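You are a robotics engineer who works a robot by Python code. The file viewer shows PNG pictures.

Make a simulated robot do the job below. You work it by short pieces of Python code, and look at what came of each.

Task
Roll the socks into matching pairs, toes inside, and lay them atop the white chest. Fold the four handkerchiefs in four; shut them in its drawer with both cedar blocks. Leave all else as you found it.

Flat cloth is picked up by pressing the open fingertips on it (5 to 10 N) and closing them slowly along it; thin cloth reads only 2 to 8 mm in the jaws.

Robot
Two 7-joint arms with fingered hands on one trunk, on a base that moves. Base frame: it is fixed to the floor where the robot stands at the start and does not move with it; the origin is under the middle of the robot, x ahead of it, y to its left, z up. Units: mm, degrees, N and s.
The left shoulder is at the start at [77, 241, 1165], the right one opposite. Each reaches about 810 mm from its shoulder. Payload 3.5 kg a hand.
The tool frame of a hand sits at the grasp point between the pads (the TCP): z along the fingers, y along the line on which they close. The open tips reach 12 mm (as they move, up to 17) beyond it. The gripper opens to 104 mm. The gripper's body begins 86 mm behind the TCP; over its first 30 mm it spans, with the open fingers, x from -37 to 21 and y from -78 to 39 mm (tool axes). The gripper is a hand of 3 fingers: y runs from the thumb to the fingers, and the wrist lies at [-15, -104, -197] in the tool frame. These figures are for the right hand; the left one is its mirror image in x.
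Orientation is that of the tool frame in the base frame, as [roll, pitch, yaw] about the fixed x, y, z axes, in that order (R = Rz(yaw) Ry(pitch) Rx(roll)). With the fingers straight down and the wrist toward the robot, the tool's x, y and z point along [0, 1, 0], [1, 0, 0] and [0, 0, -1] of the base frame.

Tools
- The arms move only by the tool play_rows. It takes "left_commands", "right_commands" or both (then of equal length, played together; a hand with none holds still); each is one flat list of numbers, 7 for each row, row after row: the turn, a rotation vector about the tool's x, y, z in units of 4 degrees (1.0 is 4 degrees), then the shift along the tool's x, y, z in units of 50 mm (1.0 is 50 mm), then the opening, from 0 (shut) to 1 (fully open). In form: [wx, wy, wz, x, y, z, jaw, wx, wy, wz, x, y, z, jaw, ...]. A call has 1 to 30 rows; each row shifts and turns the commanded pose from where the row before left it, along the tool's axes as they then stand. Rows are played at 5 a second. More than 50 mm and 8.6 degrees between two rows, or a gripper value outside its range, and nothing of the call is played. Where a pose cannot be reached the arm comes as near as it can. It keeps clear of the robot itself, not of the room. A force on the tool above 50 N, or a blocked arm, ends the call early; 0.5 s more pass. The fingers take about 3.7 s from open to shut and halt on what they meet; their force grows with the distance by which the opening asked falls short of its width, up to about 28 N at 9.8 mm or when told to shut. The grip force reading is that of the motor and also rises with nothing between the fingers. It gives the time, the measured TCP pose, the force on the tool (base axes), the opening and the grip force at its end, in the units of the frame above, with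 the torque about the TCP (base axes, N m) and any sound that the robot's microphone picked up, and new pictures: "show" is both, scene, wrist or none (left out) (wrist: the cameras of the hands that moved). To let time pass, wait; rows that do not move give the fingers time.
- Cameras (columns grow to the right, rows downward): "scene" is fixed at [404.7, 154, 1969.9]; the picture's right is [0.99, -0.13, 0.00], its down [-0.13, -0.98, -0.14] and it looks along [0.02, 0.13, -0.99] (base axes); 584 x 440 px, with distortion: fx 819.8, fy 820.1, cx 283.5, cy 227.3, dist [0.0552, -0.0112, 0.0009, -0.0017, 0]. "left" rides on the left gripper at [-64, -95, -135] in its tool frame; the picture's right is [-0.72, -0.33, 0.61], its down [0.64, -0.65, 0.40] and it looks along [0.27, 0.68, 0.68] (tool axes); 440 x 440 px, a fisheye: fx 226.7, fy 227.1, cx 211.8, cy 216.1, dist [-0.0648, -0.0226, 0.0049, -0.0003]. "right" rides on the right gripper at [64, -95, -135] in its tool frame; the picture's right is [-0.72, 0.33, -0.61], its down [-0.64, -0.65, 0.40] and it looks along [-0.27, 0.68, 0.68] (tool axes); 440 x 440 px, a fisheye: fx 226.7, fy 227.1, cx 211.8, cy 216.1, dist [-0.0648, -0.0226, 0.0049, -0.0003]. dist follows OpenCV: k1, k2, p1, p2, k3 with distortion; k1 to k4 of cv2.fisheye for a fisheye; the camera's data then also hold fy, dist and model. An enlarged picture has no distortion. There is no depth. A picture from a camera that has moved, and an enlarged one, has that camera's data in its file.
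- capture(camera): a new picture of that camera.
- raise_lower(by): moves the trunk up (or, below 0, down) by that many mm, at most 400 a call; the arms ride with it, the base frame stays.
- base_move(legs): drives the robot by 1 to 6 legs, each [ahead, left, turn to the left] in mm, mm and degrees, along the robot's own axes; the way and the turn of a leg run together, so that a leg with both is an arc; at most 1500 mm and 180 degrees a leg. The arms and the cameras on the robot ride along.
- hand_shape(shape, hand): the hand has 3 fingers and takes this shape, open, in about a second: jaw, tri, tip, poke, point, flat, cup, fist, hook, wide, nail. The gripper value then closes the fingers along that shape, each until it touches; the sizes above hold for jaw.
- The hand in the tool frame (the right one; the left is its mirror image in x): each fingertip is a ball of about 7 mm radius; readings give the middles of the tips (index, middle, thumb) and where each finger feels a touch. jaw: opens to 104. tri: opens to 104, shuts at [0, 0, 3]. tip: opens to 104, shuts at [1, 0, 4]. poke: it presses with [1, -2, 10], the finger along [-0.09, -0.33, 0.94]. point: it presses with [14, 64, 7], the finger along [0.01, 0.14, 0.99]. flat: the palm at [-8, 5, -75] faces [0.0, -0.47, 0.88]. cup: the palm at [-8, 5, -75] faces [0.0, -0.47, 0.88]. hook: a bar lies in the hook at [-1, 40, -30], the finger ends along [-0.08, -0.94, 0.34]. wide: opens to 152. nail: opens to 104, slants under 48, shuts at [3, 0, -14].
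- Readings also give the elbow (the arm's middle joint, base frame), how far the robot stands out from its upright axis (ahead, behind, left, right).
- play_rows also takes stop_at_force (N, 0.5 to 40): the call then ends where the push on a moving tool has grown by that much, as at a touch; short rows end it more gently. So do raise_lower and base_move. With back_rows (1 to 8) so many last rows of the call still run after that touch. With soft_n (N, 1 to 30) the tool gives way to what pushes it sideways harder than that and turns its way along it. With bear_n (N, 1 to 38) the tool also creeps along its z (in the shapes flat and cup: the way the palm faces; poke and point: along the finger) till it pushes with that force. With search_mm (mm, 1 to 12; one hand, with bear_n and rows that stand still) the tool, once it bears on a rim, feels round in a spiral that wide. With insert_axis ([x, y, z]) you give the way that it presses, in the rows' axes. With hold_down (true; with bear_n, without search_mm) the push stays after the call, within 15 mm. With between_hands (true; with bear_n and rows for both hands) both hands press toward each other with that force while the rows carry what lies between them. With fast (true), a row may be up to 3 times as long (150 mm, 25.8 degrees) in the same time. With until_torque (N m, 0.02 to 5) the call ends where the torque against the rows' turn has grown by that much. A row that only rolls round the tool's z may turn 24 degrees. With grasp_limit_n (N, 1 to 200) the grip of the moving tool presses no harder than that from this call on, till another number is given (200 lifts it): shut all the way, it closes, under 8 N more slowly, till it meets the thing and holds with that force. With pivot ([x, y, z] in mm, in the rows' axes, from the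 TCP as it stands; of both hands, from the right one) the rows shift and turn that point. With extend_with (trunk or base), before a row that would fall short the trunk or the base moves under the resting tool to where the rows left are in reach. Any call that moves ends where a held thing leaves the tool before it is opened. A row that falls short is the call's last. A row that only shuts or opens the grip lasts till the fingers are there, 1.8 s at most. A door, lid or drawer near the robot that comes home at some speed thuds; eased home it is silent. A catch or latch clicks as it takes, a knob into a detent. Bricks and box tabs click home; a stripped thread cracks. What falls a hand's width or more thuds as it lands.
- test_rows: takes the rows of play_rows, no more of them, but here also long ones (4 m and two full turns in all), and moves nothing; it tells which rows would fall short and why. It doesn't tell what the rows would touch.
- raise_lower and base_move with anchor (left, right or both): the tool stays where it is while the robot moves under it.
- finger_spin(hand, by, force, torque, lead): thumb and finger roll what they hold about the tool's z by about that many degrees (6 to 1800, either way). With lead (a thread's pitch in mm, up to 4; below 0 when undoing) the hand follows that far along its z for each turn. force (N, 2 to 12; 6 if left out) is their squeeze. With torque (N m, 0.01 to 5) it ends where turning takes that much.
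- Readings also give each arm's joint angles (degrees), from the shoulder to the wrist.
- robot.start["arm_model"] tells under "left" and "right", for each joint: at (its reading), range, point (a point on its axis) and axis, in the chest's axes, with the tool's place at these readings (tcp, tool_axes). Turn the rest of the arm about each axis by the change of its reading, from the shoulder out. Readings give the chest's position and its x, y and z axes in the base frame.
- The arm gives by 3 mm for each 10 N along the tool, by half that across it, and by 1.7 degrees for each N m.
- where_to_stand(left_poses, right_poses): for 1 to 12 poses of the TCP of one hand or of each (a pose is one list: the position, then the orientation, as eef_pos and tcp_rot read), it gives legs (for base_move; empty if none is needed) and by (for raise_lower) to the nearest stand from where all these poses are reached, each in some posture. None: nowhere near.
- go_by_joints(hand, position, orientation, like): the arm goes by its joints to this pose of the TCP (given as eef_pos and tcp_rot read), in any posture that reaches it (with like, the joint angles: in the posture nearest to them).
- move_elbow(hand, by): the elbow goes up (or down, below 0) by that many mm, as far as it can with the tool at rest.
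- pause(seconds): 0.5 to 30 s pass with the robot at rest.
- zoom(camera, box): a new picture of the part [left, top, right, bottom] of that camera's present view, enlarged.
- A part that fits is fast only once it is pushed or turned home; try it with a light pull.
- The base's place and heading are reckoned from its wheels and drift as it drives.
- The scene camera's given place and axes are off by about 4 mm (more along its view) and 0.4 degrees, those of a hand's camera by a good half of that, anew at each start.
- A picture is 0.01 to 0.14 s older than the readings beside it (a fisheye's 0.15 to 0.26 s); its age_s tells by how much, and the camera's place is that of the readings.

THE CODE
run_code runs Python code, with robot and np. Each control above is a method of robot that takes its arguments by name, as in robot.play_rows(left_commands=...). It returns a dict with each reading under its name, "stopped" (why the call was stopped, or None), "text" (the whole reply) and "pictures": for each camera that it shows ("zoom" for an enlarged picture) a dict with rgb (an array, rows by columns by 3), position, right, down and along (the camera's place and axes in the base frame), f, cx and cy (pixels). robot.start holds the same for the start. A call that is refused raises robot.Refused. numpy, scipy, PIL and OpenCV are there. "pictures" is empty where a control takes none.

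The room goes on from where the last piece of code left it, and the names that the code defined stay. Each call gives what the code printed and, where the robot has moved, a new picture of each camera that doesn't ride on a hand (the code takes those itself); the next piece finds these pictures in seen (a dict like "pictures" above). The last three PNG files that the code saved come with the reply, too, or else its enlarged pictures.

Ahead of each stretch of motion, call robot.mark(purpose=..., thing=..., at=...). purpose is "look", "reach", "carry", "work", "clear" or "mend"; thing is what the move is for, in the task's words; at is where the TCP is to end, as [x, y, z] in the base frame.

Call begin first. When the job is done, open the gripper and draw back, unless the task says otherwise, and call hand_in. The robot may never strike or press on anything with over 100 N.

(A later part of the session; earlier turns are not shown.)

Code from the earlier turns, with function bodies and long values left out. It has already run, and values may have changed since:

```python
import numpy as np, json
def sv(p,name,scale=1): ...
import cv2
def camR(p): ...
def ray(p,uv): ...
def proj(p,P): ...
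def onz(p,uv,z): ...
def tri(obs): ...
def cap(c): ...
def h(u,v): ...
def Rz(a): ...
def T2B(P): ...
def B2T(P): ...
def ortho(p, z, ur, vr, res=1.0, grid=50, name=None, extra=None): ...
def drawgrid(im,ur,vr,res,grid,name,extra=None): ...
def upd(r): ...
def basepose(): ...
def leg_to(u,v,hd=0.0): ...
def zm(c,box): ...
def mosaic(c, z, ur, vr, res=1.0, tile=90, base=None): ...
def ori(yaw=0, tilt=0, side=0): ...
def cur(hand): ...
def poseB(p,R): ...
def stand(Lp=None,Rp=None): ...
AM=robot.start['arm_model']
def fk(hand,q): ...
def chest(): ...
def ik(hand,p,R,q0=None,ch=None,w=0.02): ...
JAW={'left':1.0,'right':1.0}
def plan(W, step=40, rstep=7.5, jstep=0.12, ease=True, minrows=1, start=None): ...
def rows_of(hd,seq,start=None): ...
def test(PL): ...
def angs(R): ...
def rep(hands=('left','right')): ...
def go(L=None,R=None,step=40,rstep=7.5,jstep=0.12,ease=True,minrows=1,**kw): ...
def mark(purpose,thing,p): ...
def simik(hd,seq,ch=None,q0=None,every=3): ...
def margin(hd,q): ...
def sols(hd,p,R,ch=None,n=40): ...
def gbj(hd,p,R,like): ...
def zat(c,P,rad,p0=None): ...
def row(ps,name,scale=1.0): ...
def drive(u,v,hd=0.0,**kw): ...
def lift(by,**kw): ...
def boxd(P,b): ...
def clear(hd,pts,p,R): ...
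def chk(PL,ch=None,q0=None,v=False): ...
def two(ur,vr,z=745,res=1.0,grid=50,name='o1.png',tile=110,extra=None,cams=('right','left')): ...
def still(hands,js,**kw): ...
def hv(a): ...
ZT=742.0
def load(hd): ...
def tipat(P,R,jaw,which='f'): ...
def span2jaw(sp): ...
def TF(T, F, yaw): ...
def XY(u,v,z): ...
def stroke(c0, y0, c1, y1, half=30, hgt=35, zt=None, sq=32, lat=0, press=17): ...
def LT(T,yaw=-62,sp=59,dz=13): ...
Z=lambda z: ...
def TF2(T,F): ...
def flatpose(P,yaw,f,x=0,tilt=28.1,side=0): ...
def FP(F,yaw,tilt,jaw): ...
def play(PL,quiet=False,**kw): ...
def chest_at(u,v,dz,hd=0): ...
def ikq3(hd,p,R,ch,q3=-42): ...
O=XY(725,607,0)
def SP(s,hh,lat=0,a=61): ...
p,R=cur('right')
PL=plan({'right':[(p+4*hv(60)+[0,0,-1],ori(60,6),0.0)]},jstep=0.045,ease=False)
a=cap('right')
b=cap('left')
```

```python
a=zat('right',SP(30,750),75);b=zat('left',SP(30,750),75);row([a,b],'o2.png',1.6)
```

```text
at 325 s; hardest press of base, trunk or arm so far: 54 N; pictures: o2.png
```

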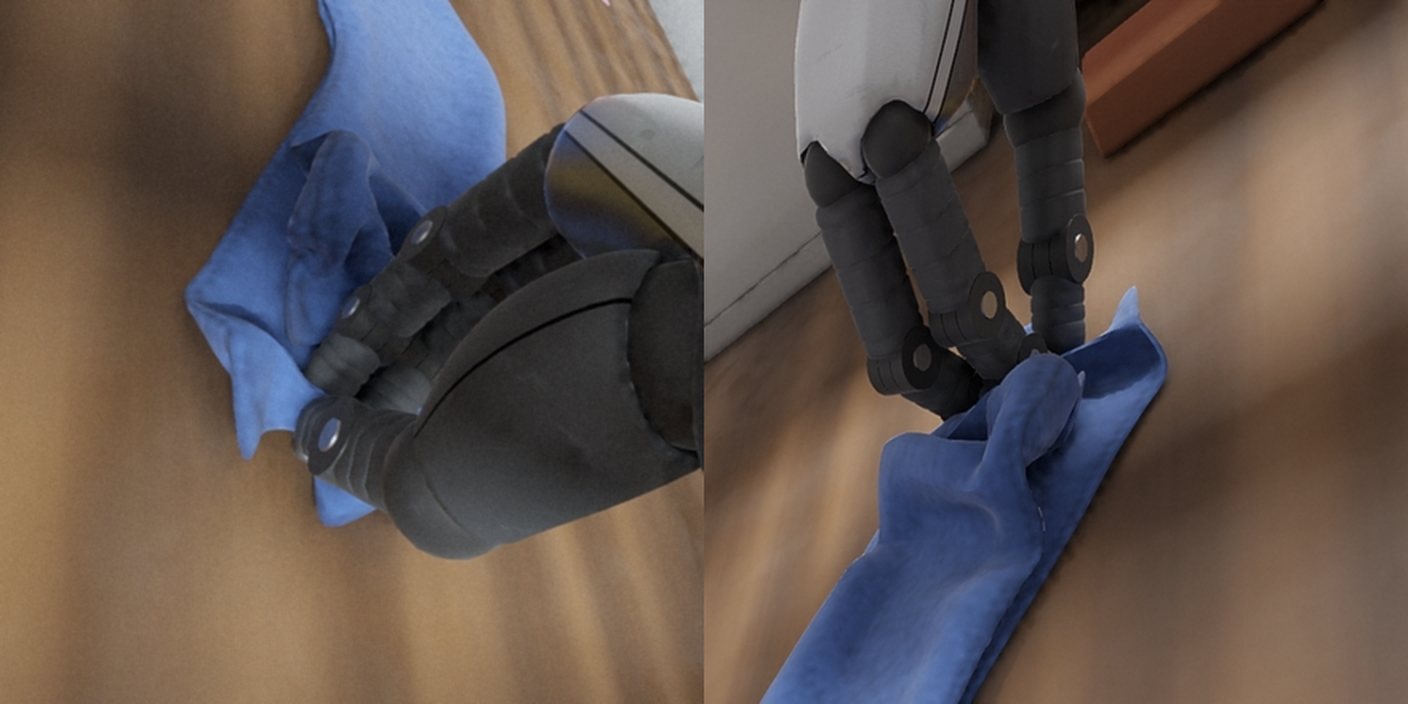

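```python
mark('work','blue socks',SP(70,ZT+30))
PL=plan({'right':[(SP(6,ZT+28),ori(60,2),0),(SP(16,ZT+44),ori(61,-8),0),(SP(30,ZT+52),ori(61,-18),0)]},step=12,rstep=5)
chk(PL); play(PL)
a=zat('right',SP(40,765),80);b=zat('left',SP(40,765),80);row([a,b],'o2.png',1.6)
```

```text
right rows 7 ikerr 0.0 jmargin 47 clear ('fore2-front', 28, 0) q [ 63.  50. -66.  89.  77. -68. -28.] elb [ 493.  455. 1050.]
right p [739.1 633.9 789.8] yaw/tilt/side [ 60.9 -18.1   0.1] F [-0.2  0.4  0. ] w 1.0 grip 16.0 tips [[5.7, 8.4, 3.3], [-11.3, 6.1, 2.5], [0.2, -4.2, 1.8]] q [63.0, 49.8, -66.5, 88.7, 76.4, -67.4, -27.7] elb [ 494.  456. 1048.]
t 326.8 stopped None []
at 327 s; hardest press of base, trunk or arm so far: 54 N; pictures: scene, o2.png
```

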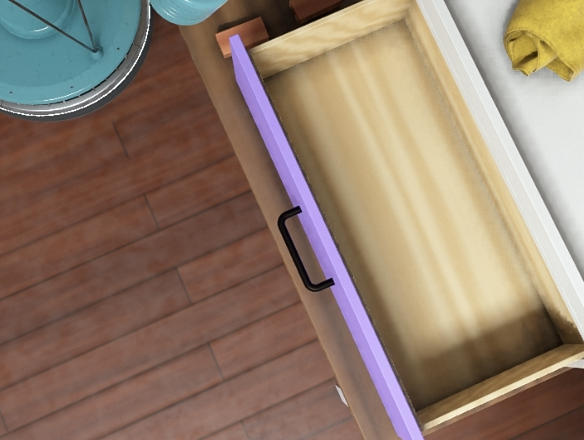

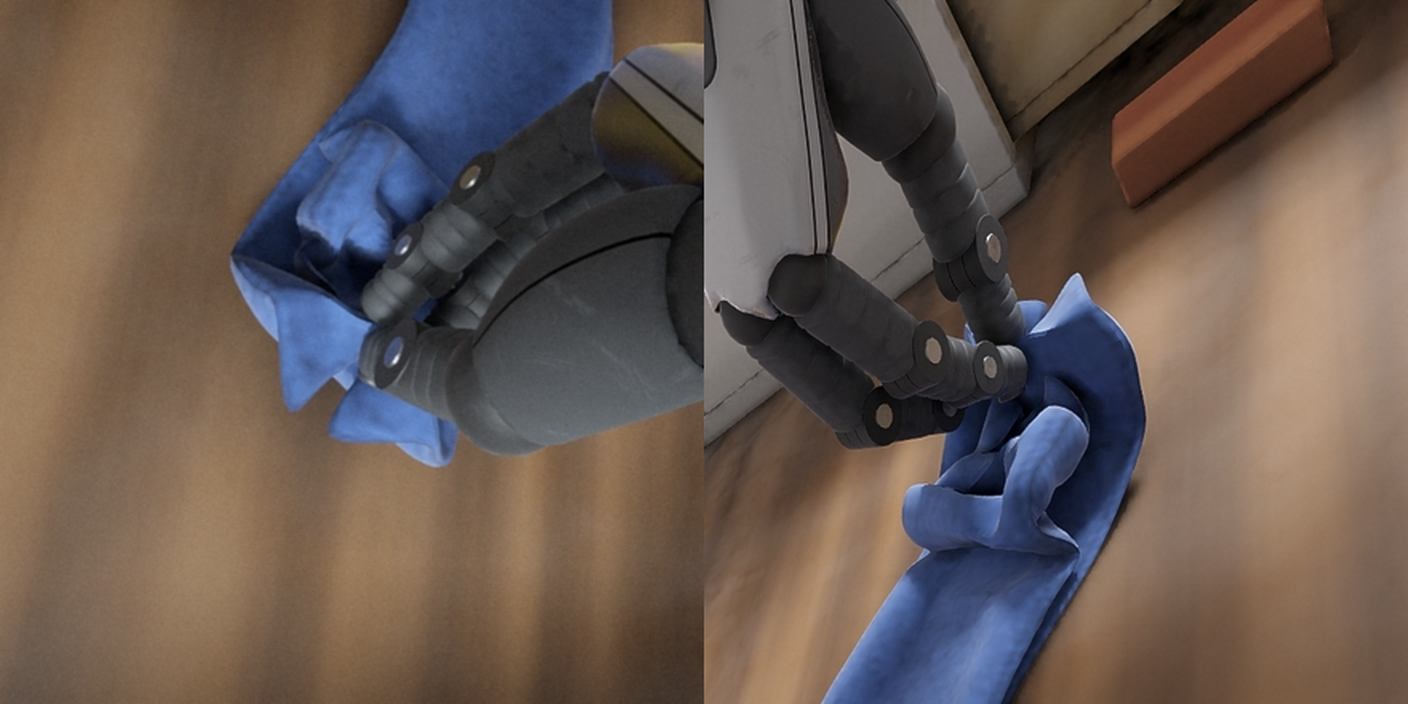

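```python
def sgrid(pic,zs=(ZT+4,),ss=range(0,181,20),lats=(-40,0,40),a=61):
    im=pic['rgb'].copy()
    for z in zs:
        for s in ss:
            pts=[proj(pic,T2B(SP(s,z,l,a)))[0] for l in lats]
            for p,q in zip(pts[:-1],pts[1:]): cv2.line(im,tuple(int(x) for x in p),tuple(int(x) for x in q),(255,255,0),1)
            cv2.putText(im,str(s),tuple(int(x) for x in pts[-1]),cv2.FONT_HERSHEY_SIMPLEX,0.4,(255,255,255),1)
    d=dict(pic); d['rgb']=im; return d
a=zat('right',SP(60,755),90);b=zat('left',SP(60,755),90);row([sgrid(a),sgrid(b)],'o2.png',1.8)
```

```text
at 327 s; hardest press of base, trunk or arm so far: 54 N; pictures: o2.png
```

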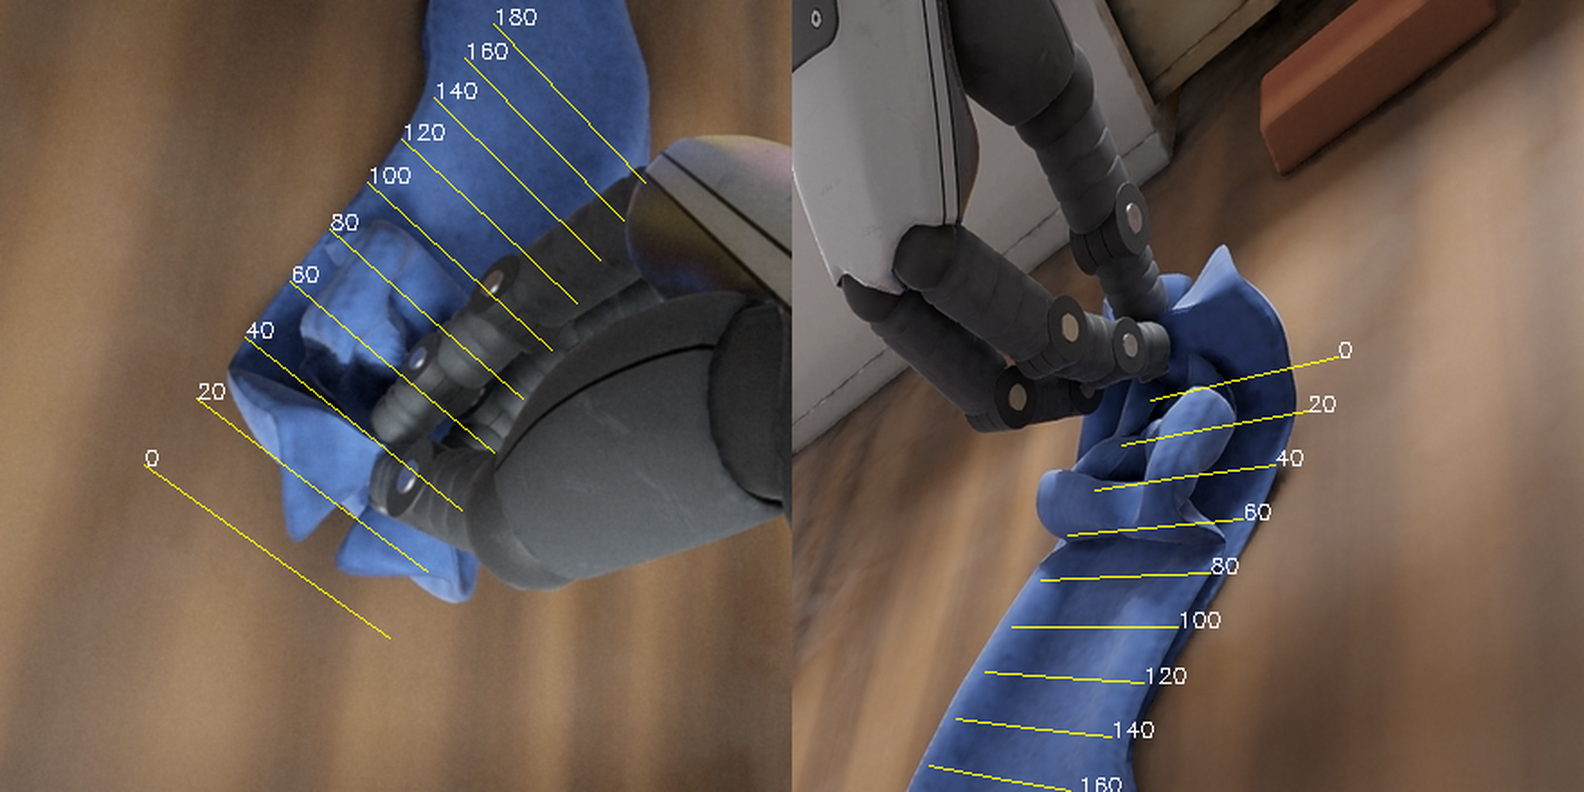

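```python
mark('work','blue socks',SP(96,ZT+24))
PL=plan({'right':[(SP(55,ZT+52,2),ori(61,-27),0),(SP(82,ZT+43,3),ori(61,-35),0),(SP(96,ZT+25,3),ori(61,-38),0)]},step=13,rstep=5)
chk(PL); play(PL)
a=zat('right',SP(75,755),90);b=zat('left',SP(75,755),90);row([sgrid(a,ss=range(20,141,20)),sgrid(b,ss=range(20,141,20))],'o2.png',1.8)
```

```text
right rows 7 ikerr 0.0 jmargin 33 clear ('hand-table', 71, 6) q [ 72.  24. -76.  64.  67. -82. -22.] elb [ 571.  570. 1042.]
right p [768.7 692.3 767.2] yaw/tilt/side [ 61.4 -38.2   0. ] F [-0.1 -0.1  0. ] w 1.0 grip 15.8 tips [[5.7, 8.4, 3.3], [-11.3, 6.1, 2.5], [0.2, -4.2, 1.8]] q [71.8, 24.2, -75.8, 63.9, 66.2, -82.4, -22.8] elb [ 570.  571. 1040.]
t 328.7 stopped None []
at 329 s; hardest press of base, trunk or arm so far: 54 N; pictures: scene, o2.png
```

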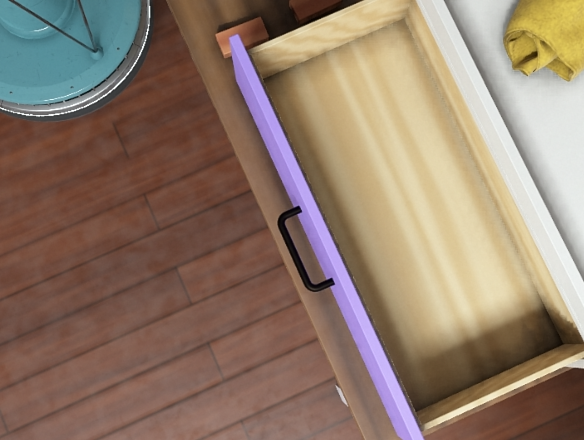

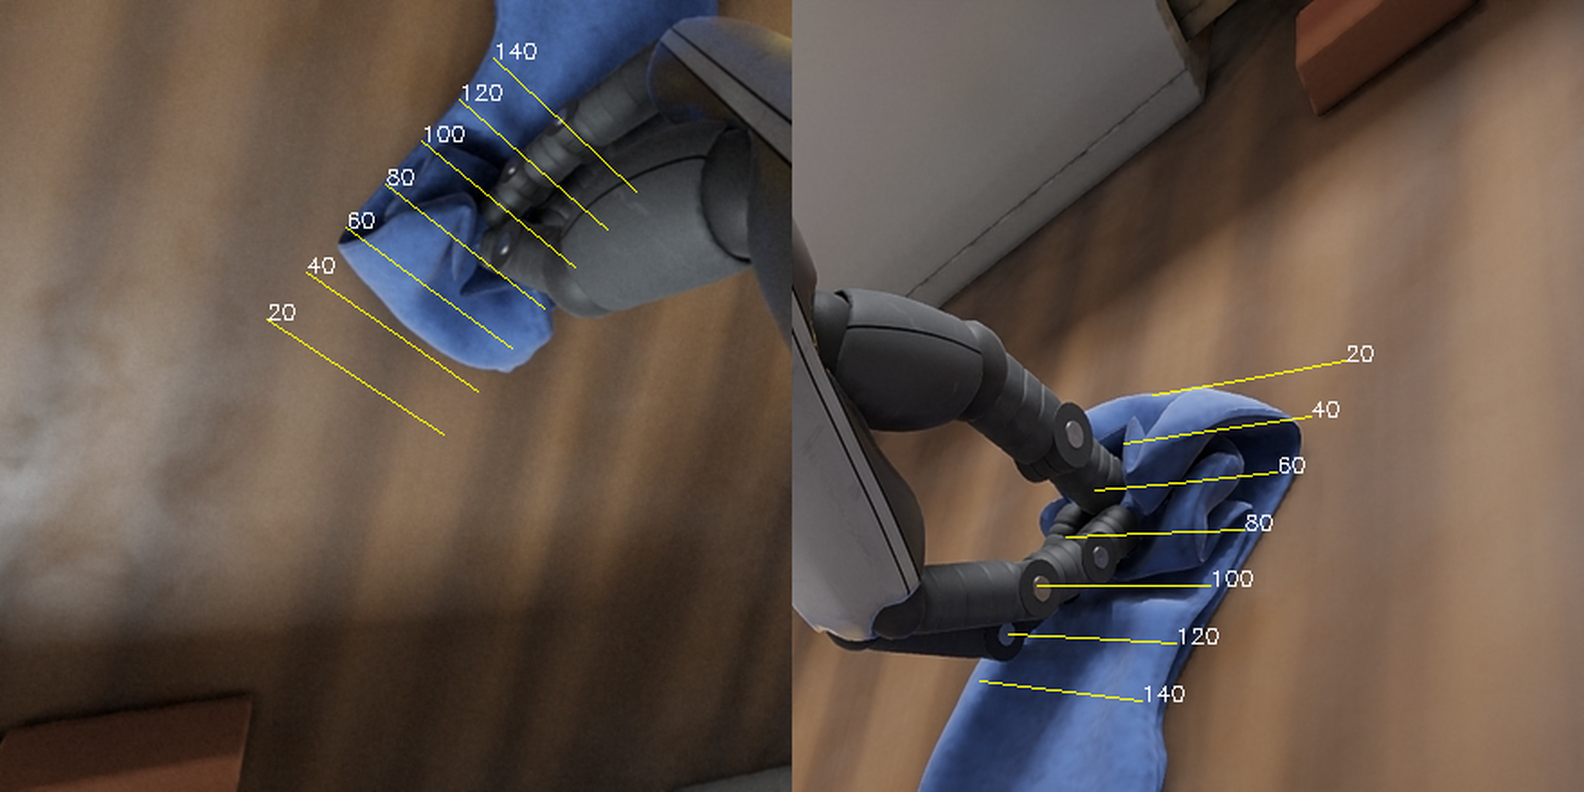

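```python
mark('work','blue socks',SP(114,ZT+15))
PL=plan({'right':[(SP(108,ZT+24,3),ori(61,-38),0),(SP(114,ZT+16,3),ori(61,-34),0)]},step=8,rstep=5)
chk(PL); play(PL)
a=zat('right',SP(85,755),90);b=zat('left',SP(85,755),90);row([sgrid(a,ss=range(40,161,20)),sgrid(b,ss=range(40,161,20))],'o2.png',1.8)
```

```text
right rows 4 ikerr 0.0 jmargin 33 clear ('hand-table', 65, 3) q [ 71.  23. -75.  62.  66. -78. -24.] elb [ 570.  576. 1035.]
right p [777.4 707.7 758.5] yaw/tilt/side [ 60.8 -34.1  -0.2] F [-0.4  0.   3. ] w 1.0 grip 16.3 tips [[5.9, 6.3, 3.0], [-11.3, 6.1, 2.5], [0.2, -4.2, 1.8]] q [70.6, 23.2, -74.3, 62.4, 66.1, -78.5, -23.3] elb [ 570.  575. 1035.]
t 329.8 stopped None []
at 330 s; hardest press of base, trunk or arm so far: 54 N; pictures: scene, o2.png
```

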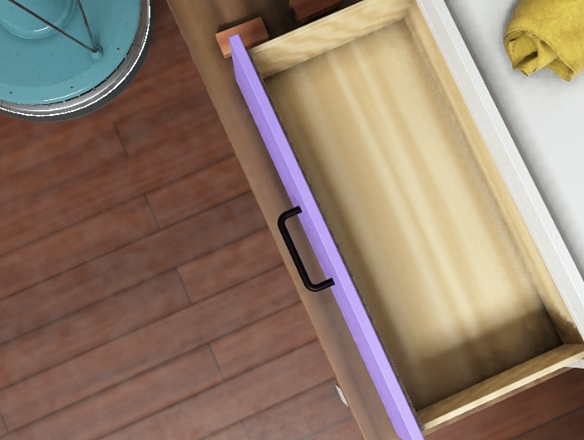

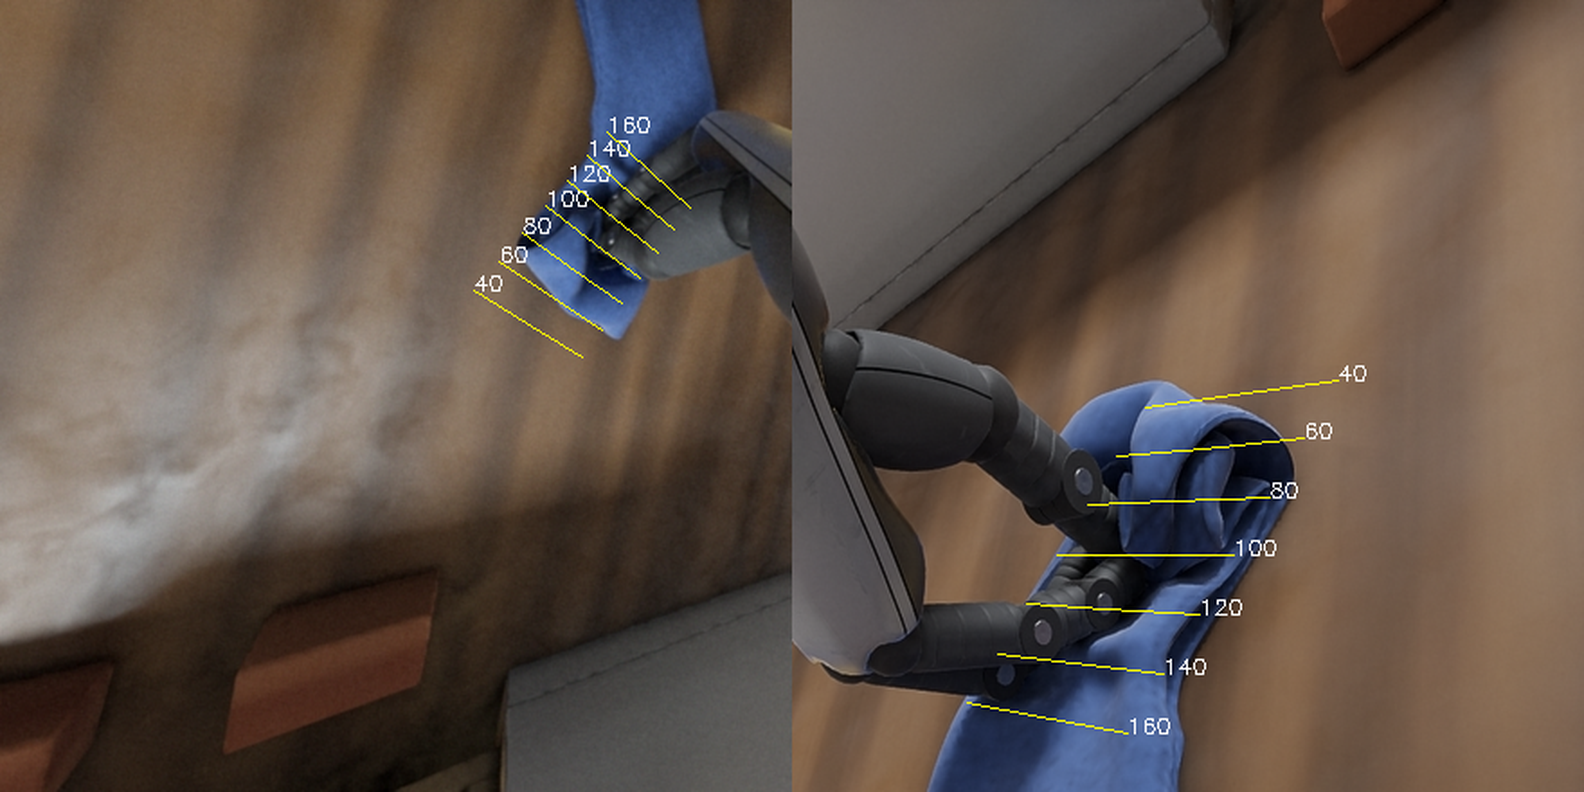

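```python
def SZ(s,h,lat=0,a=61): return SP(s,ZT+h,lat,a)
p,R=cur('right'); Tn=p+R@np.array([0,-7.5,3])
W=[(tipat(Tn+[0,0,1],ori(61,-30),0.12,'t'),ori(61,-30),0.12),
   TF(SZ(112,44,3),SZ(146,32,3),61),
   TF(SZ(88,58,2),SZ(138,56,2),61),
   TF(SZ(54,46,0),SZ(122,60,0),61),
   TF(SZ(48,9,0),SZ(116,42,0),61)]
PL=plan({'right':W},step=16,rstep=7,jstep=0.06); chk(PL,v=False)
print([ (w[0].round(0),angs(w[1]).round(0),round(w[2],2)) for w in W]); test(PL)
```

```text
right rows 14 ikerr 0.0 jmargin 37 clear ('fore2-front', -14, 13) q [ 33.  46. -36.  78. 116. -46. -80.] elb [423. 463. 972.]
[(array([780., 713., 757.]), array([ 61., -30.,   0.]), 0.12), (array([785., 722., 783.]), array([ 61., -18.,   0.]), 0.2), (array([778., 707., 802.]), array([61., -1.,  0.]), 0.34), (array([767., 683., 798.]), array([61., 12.,  0.]), 0.52), (array([764., 677., 771.]), array([61., 27.,  0.]), 0.58)]
at 330 s; hardest press of base, trunk or arm so far: 54 N; pictures: scene
```

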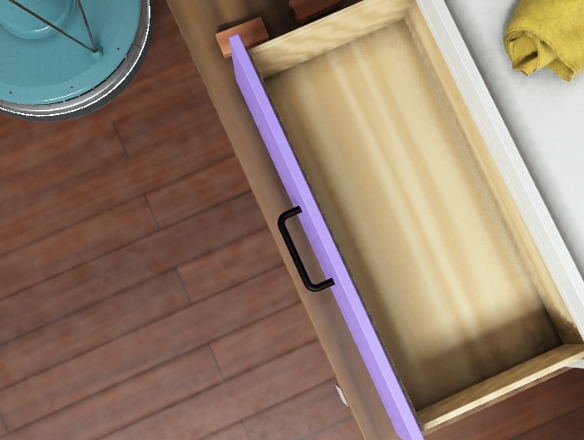

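```python
print(AM['right']['range'],AM['left']['range'])
ch=(B2T(chest()[0]) if False else None)
ch=chest()
for q3 in (-35,-45,-55,-65,-75):
    p,R,j=W[-1]; q,e,pts=ikq3('right',p,R,ch,q3); print(q3,q.round(0),round(e,1),pts[3].round(0),clear('right',pts,p,R))
```

```text
[[-66.0, 170.0], [-23.0, 147.0], [-147.0, 147.0], [2.0, 144.0], [-164.0, 164.0], [-115.0, 115.0], [-172.0, 172.0]] [[-66.0, 170.0], [-23.0, 147.0], [-147.0, 147.0], [2.0, 144.0], [-164.0, 164.0], [-115.0, 115.0], [-172.0, 172.0]]
-35 [ 32.  46. -35.  78. 115. -46. -79.] 0.0 [422. 465. 970.] ('fore2-front', -14)
-45 [ 37.  49. -45.  78. 124. -42. -83.] 0.0 [430. 453. 988.] ('fore2-front', -9)
-55 [ 42.  52. -55.  78. 133. -38. -88.] 0.0 [ 438.  444. 1005.] ('fore2-front', -3)
-65 [ 48.  54. -65.  78. 142. -35. -93.] 0.0 [ 447.  439. 1020.] ('fore2-front', 5)
-75 [ 54.  56. -75.  78. 152. -33. -99.] 0.0 [ 456.  435. 1035.] ('fore2-front', 13)
at 330 s; hardest press of base, trunk or arm so far: 54 N; pictures: none, as the robot has not moved
```

```python
def TFc(c,span,yaw,tilt):
    # grasp with the tips' midpoint at c
    R=ori(yaw,tilt); return (np.array(c)-R[:,2]*3.5,R,span2jaw(span))
def tips(w):
    p,R,j=w; y=7.5+52*j; T=p+R@np.array([0,-y,3]); F=p+R@np.array([0,y,4]); return T,F
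def sof(P,a=61): d=np.array(P)-O; return np.array([d@hv(a),d@hv(a+90),P[2]-ZT]).round(0)
for yw,tl in ((50,22),(46,25),(42,25)):
    W[-2]=TFc(SZ(88,54,0),70,yw+3,10); W[-1]=TFc(SZ(82,24,0),72,yw,tl)
    PL=plan({'right':W},step=16,rstep=7,jstep=0.06); chk(PL); print([sof(x) for x in tips(W[-1])])
```

```text
right rows 14 ikerr 0.0 jmargin 37 clear ('fore2-front', -1, 13) q [ 33.  52. -44.  89. 102. -29. -56.] elb [413. 443. 989.]
[array([49.,  6., 11.]), array([115.,  -6.,  37.])]
right rows 14 ikerr 0.0 jmargin 37 clear ('fore2-front', -3, 13) q [ 29.  52. -42.  91. 102. -24. -55.] elb [401. 442. 985.]
[array([50.,  8.,  9.]), array([114.,  -8.,  39.])]
right rows 14 ikerr 0.0 jmargin 37 clear ('fore2-front', 1, 13) q [ 30.  54. -47.  94.  93. -17. -43.] elb [401. 435. 994.]
[array([51., 11.,  9.]), array([113., -11.,  39.])]
at 330 s; hardest press of base, trunk or arm so far: 54 N; pictures: none, as the robot has not moved
```

```python
print(chest(), chest_at(235.8,910.9,0))
W[-2]=TFc(SZ(88,54,0),70,61,10); W[-1]=TFc(SZ(82,24,0),72,61,27)
PL=plan({'right':W},step=16,rstep=7,jstep=0.06)
for (u,v,hd) in ((236,975,0),(250,990,0),(260,975,8),(260,990,10)):
    ch=chest_at(u,v,0,hd); print(u,v,hd); chk(PL,ch)
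    P2={'right':[TFc(XY(800,770,ZT+25),60,85,t) for t in (0,30,0,-35)]}; chk(P2,ch)
    P2={'right':[TFc(XY(780,850,ZT+25),60,112,t) for t in (0,30,0,-35)]}; chk(P2,ch)
    P3={'left':[TFc(XY(800,790,ZT+25),60,-70,t) for t in (0,-35,0,45)]}; chk(P3,ch)
```

```text
(array([ 292.1 ,  908.38, 1169.  ]), array([[ 0.99, -0.  ,  0.16],
       [ 0.  ,  1.  ,  0.  ],
       [-0.16,  0.  ,  0.99]])) (array([ 293.4,  910.9, 1168. ]), array([[ 0.99,  0.  ,  0.16],
       [ 0.  ,  1.  ,  0.  ],
       [-0.16,  0.  ,  0.99]]))
236 975 0
right rows 14 ikerr 0.0 jmargin 38 clear ('fore2-front', 14, 13) q [ 34.  49. -34.  68. 124. -55. -90.] elb [422. 518. 983.]
right rows 4 ikerr 0.1 jmargin 21 clear ('hand-table', 54, 1) q [ 69.  18. -65.  57.  60. -84. -51.] elb [ 574.  665. 1027.]
right rows 4 ikerr 24.9 jmargin 9 clear ('hand-table', 54, 1) q [ 65.  11. -63.  64.  53. -90. -67.] elb [ 569.  703. 1006.]
left rows 4 ikerr 90.1 jmargin 2 clear ('cam-table', 28, 3) q [  54.  -16.  -39.   19.  127.  -41. -120.] elb [ 529. 1113.  979.]
250 990 0
right rows 14 ikerr 0.0 jmargin 36 clear ('fore2-front', 17, 13) q [ 32.  52. -34.  70. 128. -55. -92.] elb [425. 522. 990.]
right rows 4 ikerr 0.0 jmargin 29 clear ('hand-table', 54, 1) q [ 67.  23. -64.  64.  60. -86. -50.] elb [ 578.  657. 1021.]
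right rows 4 ikerr 17.6 jmargin 9 clear ('hand-table', 54, 1) q [ 65.  16. -67.  71.  57. -89. -64.] elb [ 580.  691. 1008.]
left rows 4 ikerr 92.3 jmargin 2 clear ('cam-table', 28, 3) q [  49.  -16.  -38.   27.  119.  -38. -115.] elb [ 529. 1130.  962.]
260 975 8
right rows 14 ikerr 0.0 jmargin 14 clear ('fore2-front', 21, 13) q [  16.   67.  -34.   81.  150.  -43. -104.] elb [ 447.  484. 1037.]
right rows 4 ikerr 0.0 jmargin 27 clear ('hand-table', 54, 1) q [ 60.  35. -59.  80.  60. -88. -41.] elb [ 600.  624. 1011.]
right rows 4 ikerr 0.0 jmargin 19 clear ('hand-table', 54, 1) q [ 61.  28. -64.  85.  58. -90. -55.] elb [ 610.  663. 1000.]
left rows 4 ikerr 111.9 jmargin 2 clear ('cam-table', 28, 3) q [  57.  -21.  -74.   17.  162.  -37. -126.] elb [ 527. 1120.  989.]
260 990 10
right rows 14 ikerr 0.0 jmargin 2 clear ('fore2-front', 34, 13) q [  15.   72.  -39.   79.  162.  -44. -113.] elb [ 460.  495. 1058.]
right rows 4 ikerr 0.0 jmargin 28 clear ('hand-table', 54, 1) q [ 57.  40. -57.  83.  61. -87. -42.] elb [ 599.  625. 1013.]
right rows 4 ikerr 0.0 jmargin 19 clear ('hand-table', 54, 1) q [ 58.  33. -62.  89.  58. -90. -55.] elb [ 610.  663. 1000.]
left rows 4 ikerr 128.7 jmargin 2 clear ('cam-table', 28, 3) q [  56.  -21.  -77.   24.  162.  -30. -125.] elb [ 518. 1143.  984.]
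at 330 s; hardest press of base, trunk or arm so far: 54 N; pictures: none, as the robot has not moved
```

```python
mark('clear','blue socks',W[2][0])
PL=plan({'right':W[:3]},step=16,rstep=7,jstep=0.06); play(PL)
mark('reach','blue socks',W[-1][0])
drive(260,985,4,anchor='both'); rep()
a=zat('right',SP(85,755),90);b=zat('left',SP(85,755),90);row([sgrid(a,ss=range(40,161,20)),sgrid(b,ss=range(40,161,20))],'o2.png',1.8)
PL=plan({'right':W[3:]},step=16,rstep=7,jstep=0.06); chk(PL)
```

```text
right p [778.4 707.3 801.3] yaw/tilt/side [61.  -1.   0.2] F [0.3 0.4 0.4] w 32.2 grip 0.0 tips [[6.4, 23.6, 3.9], [-11.1, 24.3, 3.7], [-0.4, -26.0, 2.6]] q [58.7, 44.4, -60.0, 85.6, 81.2, -55.8, -32.6] elb [ 500.  475. 1027.]
t 332.0 stopped None []
base [259.35 981.02] 3.6000000000000014 stopped None
left p [725.1 920.5 804.3] yaw/tilt/side [-54.5  -0.1   0.3] F [-0.3  0.5  0.4] w 30.4 grip 0.1 tips [[-5.8, 22.3, 4.0], [10.6, 21.4, 3.8], [0.1, -22.9, 2.8]] q [42.4, 0.8, -50.8, 91.8, 28.6, -74.5, -2.0] elb [ 502. 1219.  924.]
right p [777.4 702.4 800.6] yaw/tilt/side [60.8 -0.9  0.1] F [0.5 0.1 0.3] w 32.2 grip 0.1 tips [[6.4, 23.6, 3.9], [-11.1, 24.3, 3.7], [-0.4, -26.0, 2.6]] q [49.4, 61.3, -53.9, 91.6, 91.6, -52.3, -42.1] elb [ 488.  500. 1052.]
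t 334.2 stopped None []
right rows 7 ikerr 0.0 jmargin 31 clear ('fore2-front', 13, 6) q [ 22.  58. -30.  77. 133. -49. -94.] elb [ 430.  501. 1004.]
at 334 s; hardest press of base, trunk or arm so far: 54 N; pictures: scene, o2.png
```

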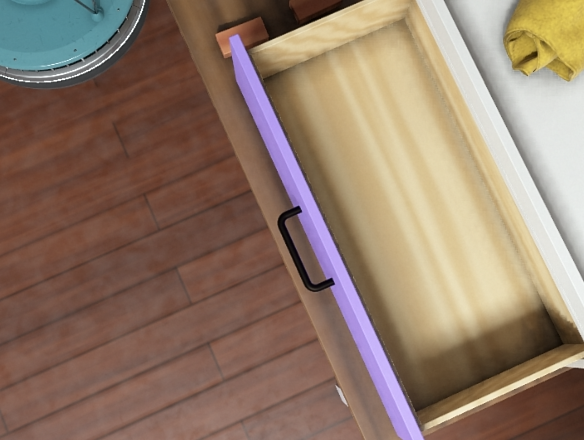

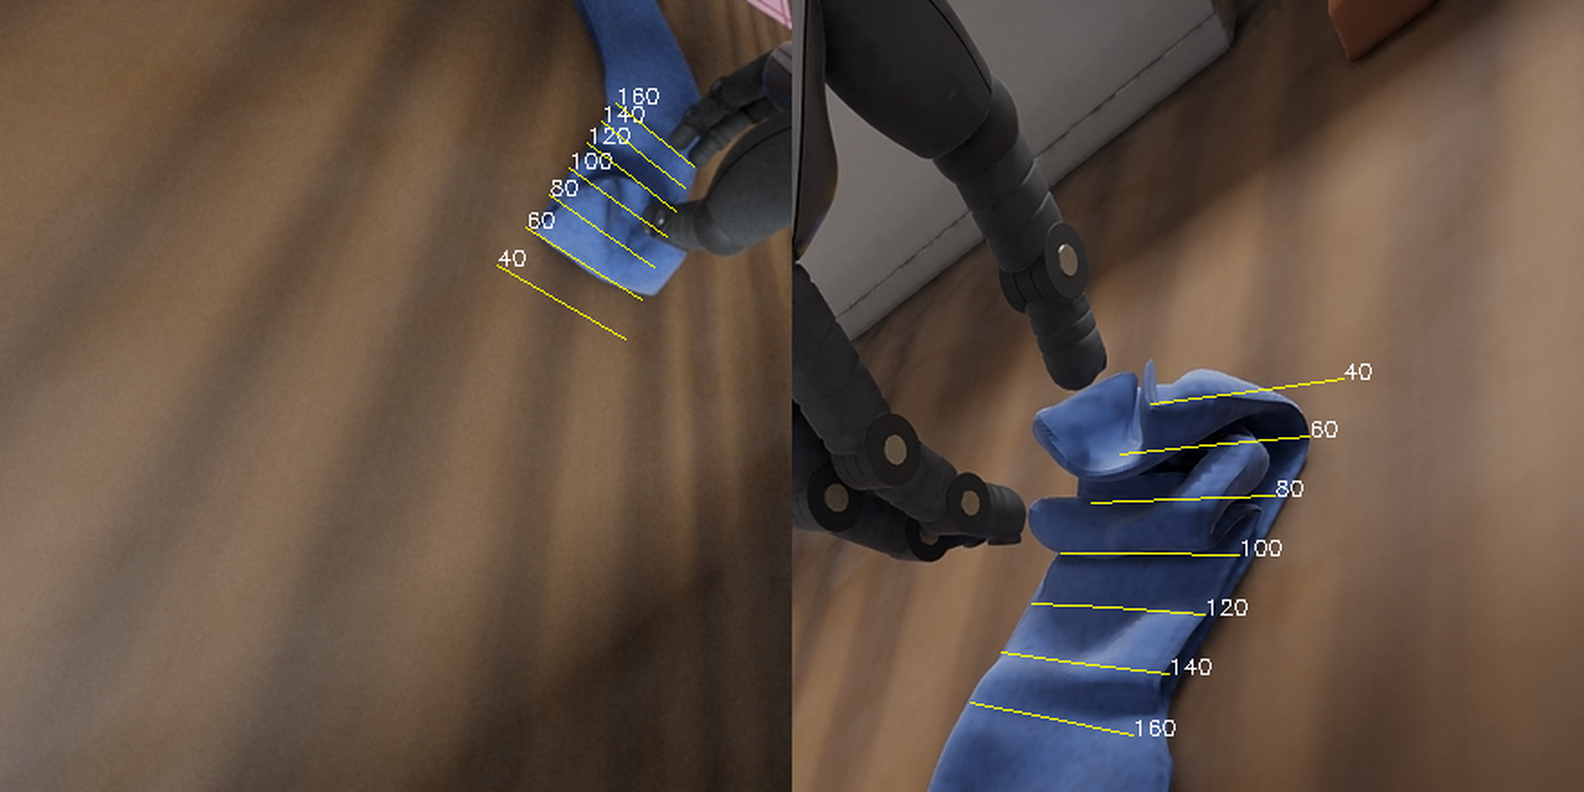

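```python
W=[TF(SZ(54,52,0),SZ(108,62,0),61),TF(SZ(47,32,0),SZ(101,50,0),61),TF(SZ(48,9,0),SZ(99,28,0),61),TF(SZ(72,11,0),SZ(99,24,0),61)]
PL=plan({'right':W},step=14,rstep=6,jstep=0.055); chk(PL)
mark('reach','blue socks',W[-1][0]); play(PL,grasp_limit_n=10)
def look(c,rad=90,ss=None,a0=61):
    a=zat('right',c,rad);b=zat('left',c,rad)
    if ss is not None: a=sgrid(a,ss=ss,a=a0);b=sgrid(b,ss=ss,a=a0)
    row([a,b],'o2.png',1.7)
look(SZ(85,15),90,range(40,161,20))
```

```text
right rows 11 ikerr 0.0 jmargin 30 clear ('fore2-front', 12, 8) q [ 22.  57. -31.  75. 134. -50. -96.] elb [433. 506. 999.]
right p [765.8 680.3 762.5] yaw/tilt/side [60.9 27.5  0.2] F [-0.1 -1.4  0.3] w 19.2 grip 9.9 tips [[5.6, 11.7, 2.0], [-10.7, 14.8, 2.6], [1.1, -9.4, 1.4]] q [22.9, 57.2, -31.8, 75.0, 135.0, -49.2, -96.1] elb [ 434.  505. 1001.]
t 336.9 stopped None []
at 337 s; hardest press of base, trunk or arm so far: 54 N; pictures: scene, o2.png
```

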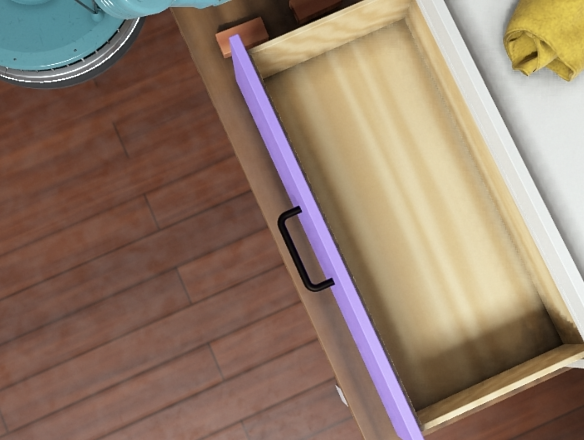

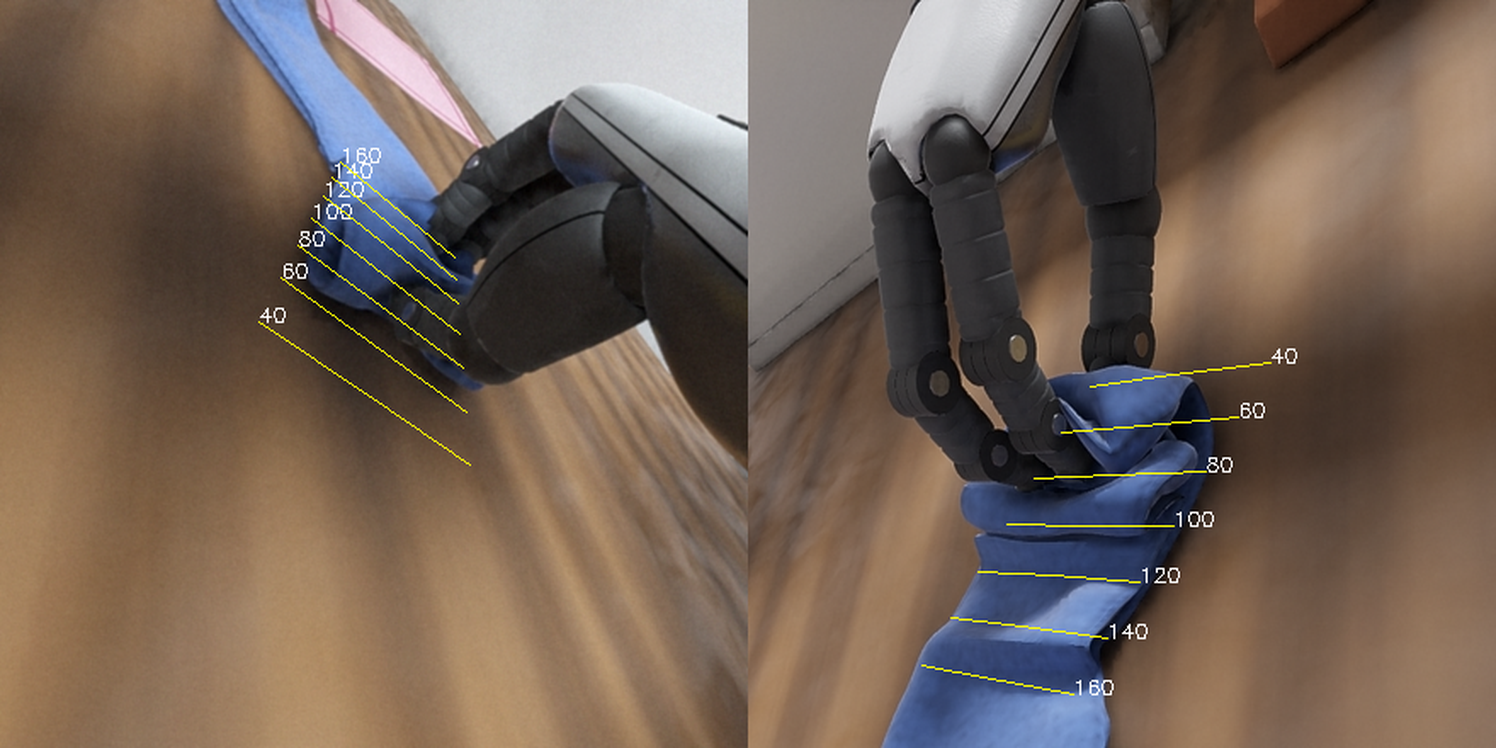

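```python
j=JAW['right']
W=[(SZ(91,30),ori(61,10),j),(SZ(104,33),ori(62,-14),j),(SZ(119,25),ori(63,-37),j)]
PL=plan({'right':W},step=14,rstep=6,jstep=0.055); chk(PL)
mark('work','blue socks',W[-1][0]); play(PL)
look(SZ(110,15),90,range(60,181,20))
```

```text
right rows 13 ikerr 0.0 jmargin 33 clear ('fore2-front', 21, 0) q [ 66.  39. -69.  76.  66. -82. -26.] elb [ 578.  591. 1037.]
right p [782.6 711.4 767.8] yaw/tilt/side [ 63.2 -37.   -0.2] F [0.  0.1 0. ] w 7.3 grip 1.0 tips [[6.3, 9.3, 3.0], [-10.8, 12.1, 3.8], [-0.5, -12.0, 2.8]] q [67.4, 39.5, -72.4, 75.7, 67.4, -80.8, -25.2] elb [ 580.  589. 1043.]
t 339.9 stopped None []
at 340 s; hardest press of base, trunk or arm so far: 54 N; pictures: scene, o2.png
```

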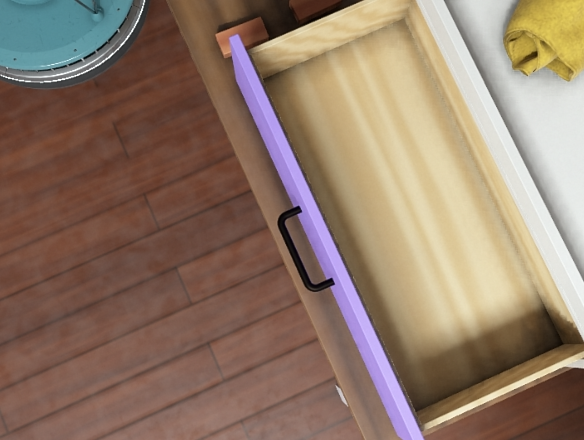

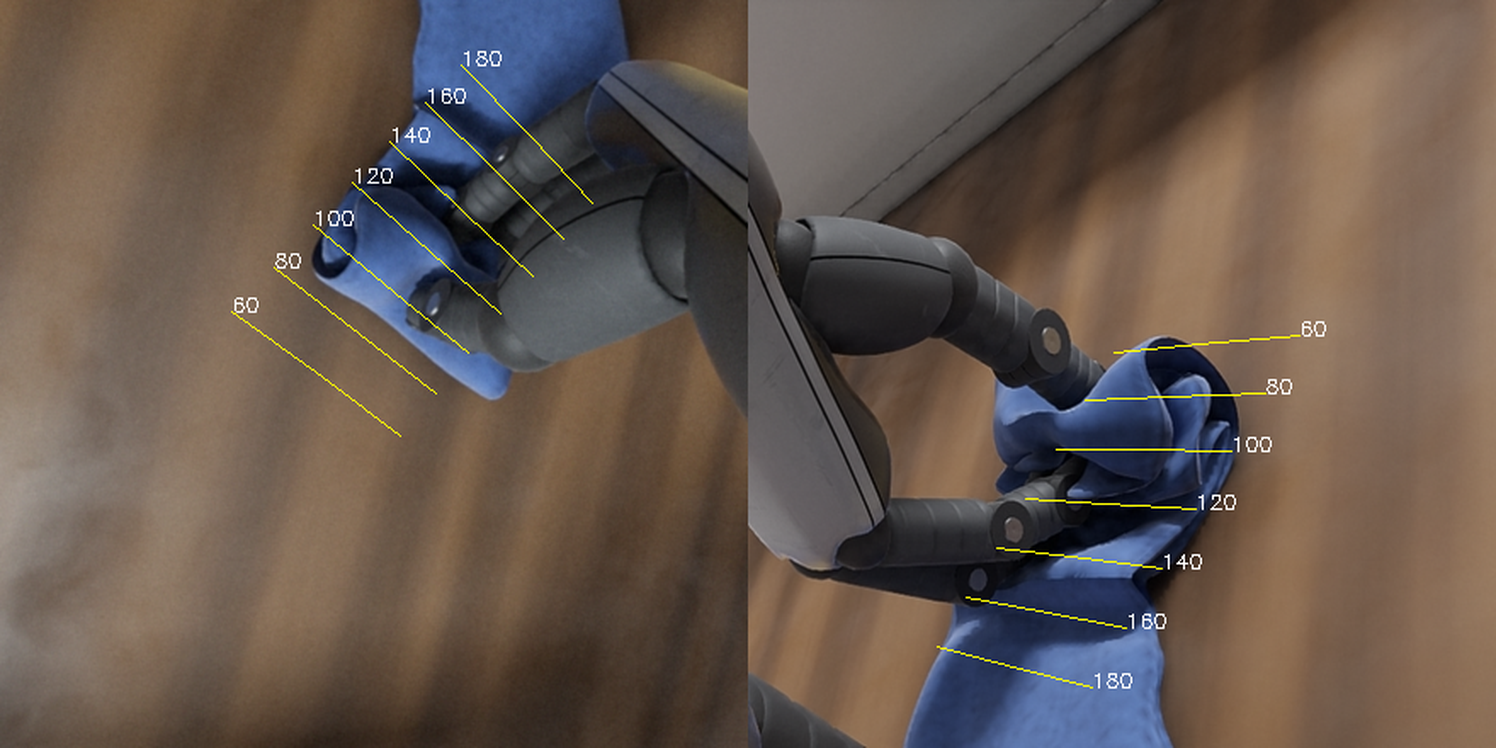

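```python
print([sof(x) for x in tips((*cur('right'),JAW['right']))])
W=[TF(SZ(115,33),SZ(146,17),64),TF(SZ(130,30),SZ(172,19),66),TF(SZ(143,22),SZ(192,24),68)]
print([(angs(w[1]).round(0),round(w[2],2)) for w in W])
PL=plan({'right':W},step=10,rstep=6,jstep=0.05); chk(PL)
mark('work','blue socks',W[-1][0]); play(PL)
look(SZ(135,15),90,range(80,201,20))
```

```text
[array([106.,  -0.,  32.]), array([129.,   1.,  14.])]
[(array([ 64., -26.,   0.]), 0.19), (array([ 66., -13.,   0.]), 0.27), (array([68.,  4.,  0.]), 0.33)]
right rows 8 ikerr 0.0 jmargin 37 clear ('hand-table', 76, 0) q [ 51.  49. -54.  79.  95. -53. -56.] elb [ 521.  543. 1018.]
right p [806.8 752.6 768.3] yaw/tilt/side [67.7  3.6 -0.1] F [-0.2 -0.8  0.8] w 33.9 grip 0.1 tips [[5.7, 23.8, 4.7], [-11.1, 23.4, 3.9], [0.0, -25.3, 3.0]] q [51.8, 49.9, -56.2, 79.1, 95.9, -51.8, -55.5] elb [ 522.  540. 1021.]
t 341.9 stopped None []
at 342 s; hardest press of base, trunk or arm so far: 54 N; pictures: scene, o2.png
```

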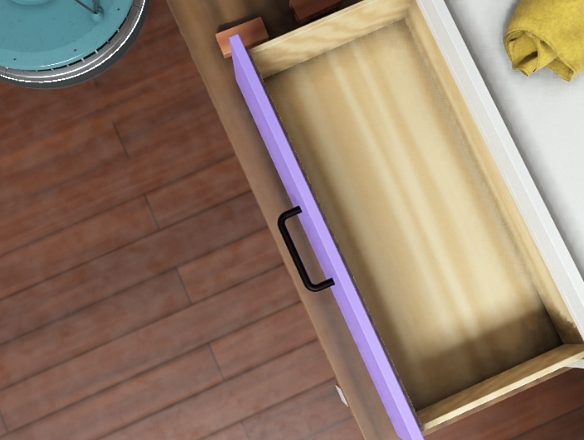

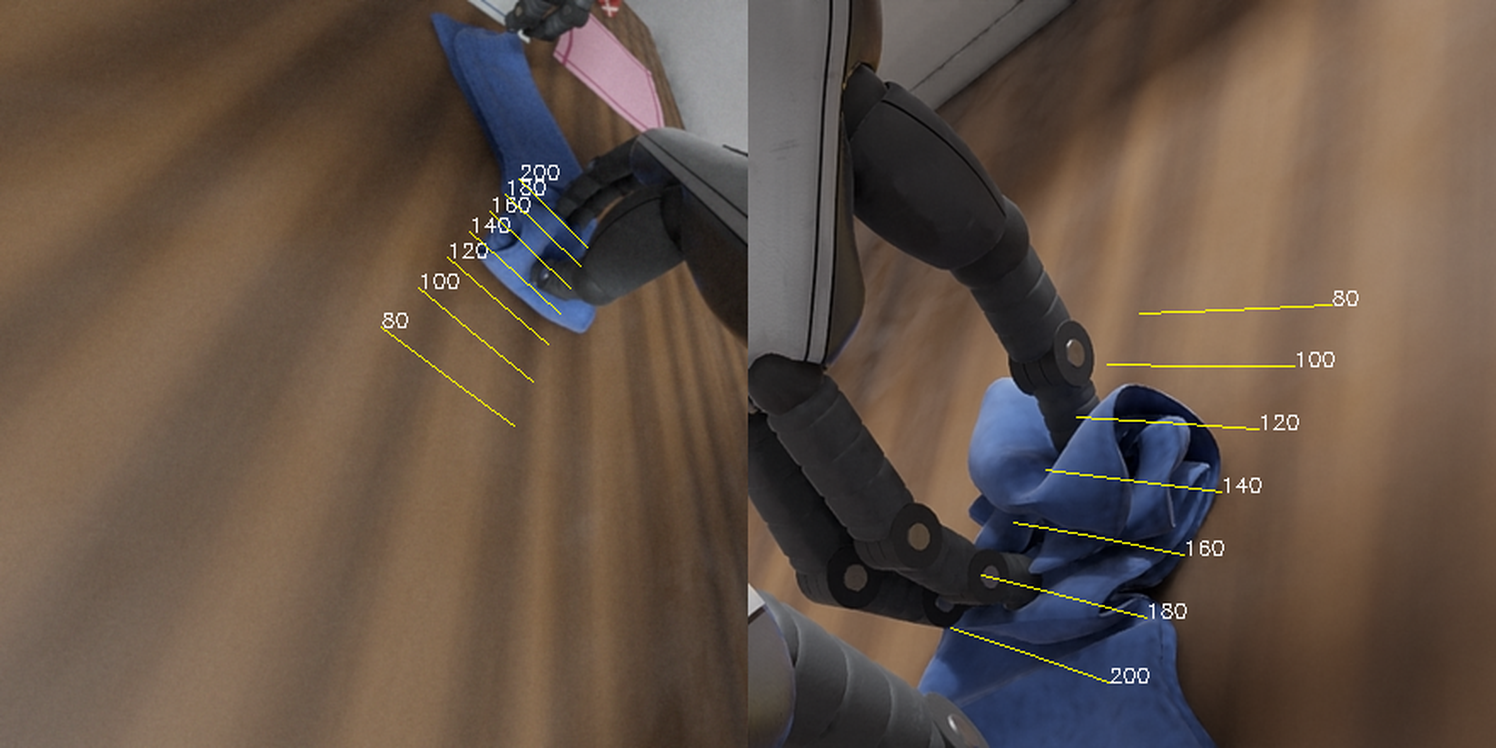

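```python
W=[TF(SZ(142,44),SZ(188,50),68),TF(SZ(118,54),SZ(158,64),68)]
PL=plan({'right':W},step=16,rstep=6,jstep=0.05); chk(PL)
mark('reach','blue socks',W[-1][0]); play(PL)
look(SZ(145,15),90,range(100,221,20))
two((660,920),(640,1000),z=750,res=0.5)
```

```text
right rows 4 ikerr 0.0 jmargin 51 clear ('fore-front', 69, 3) q [ 43.  57. -46.  83. 113. -51. -70.] elb [ 484.  510. 1027.]
right p [791.7 728.  804. ] yaw/tilt/side [68.  15.2  0.1] F [ 0.3 -0.5  0.2] w 23.4 grip 0.0 tips [[5.8, 19.2, 4.1], [-11.1, 20.0, 3.9], [0.2, -19.5, 3.2]] q [42.7, 57.1, -45.7, 82.7, 112.6, -51.2, -69.6] elb [ 485.  511. 1027.]
t 343.0 stopped stopped in row 4 (right hand): the held thing left the tool; the commanded pose is now the measured one []
at 343 s; hardest press of base, trunk or arm so far: 54 N; pictures: scene, o2.png, o1.png
```

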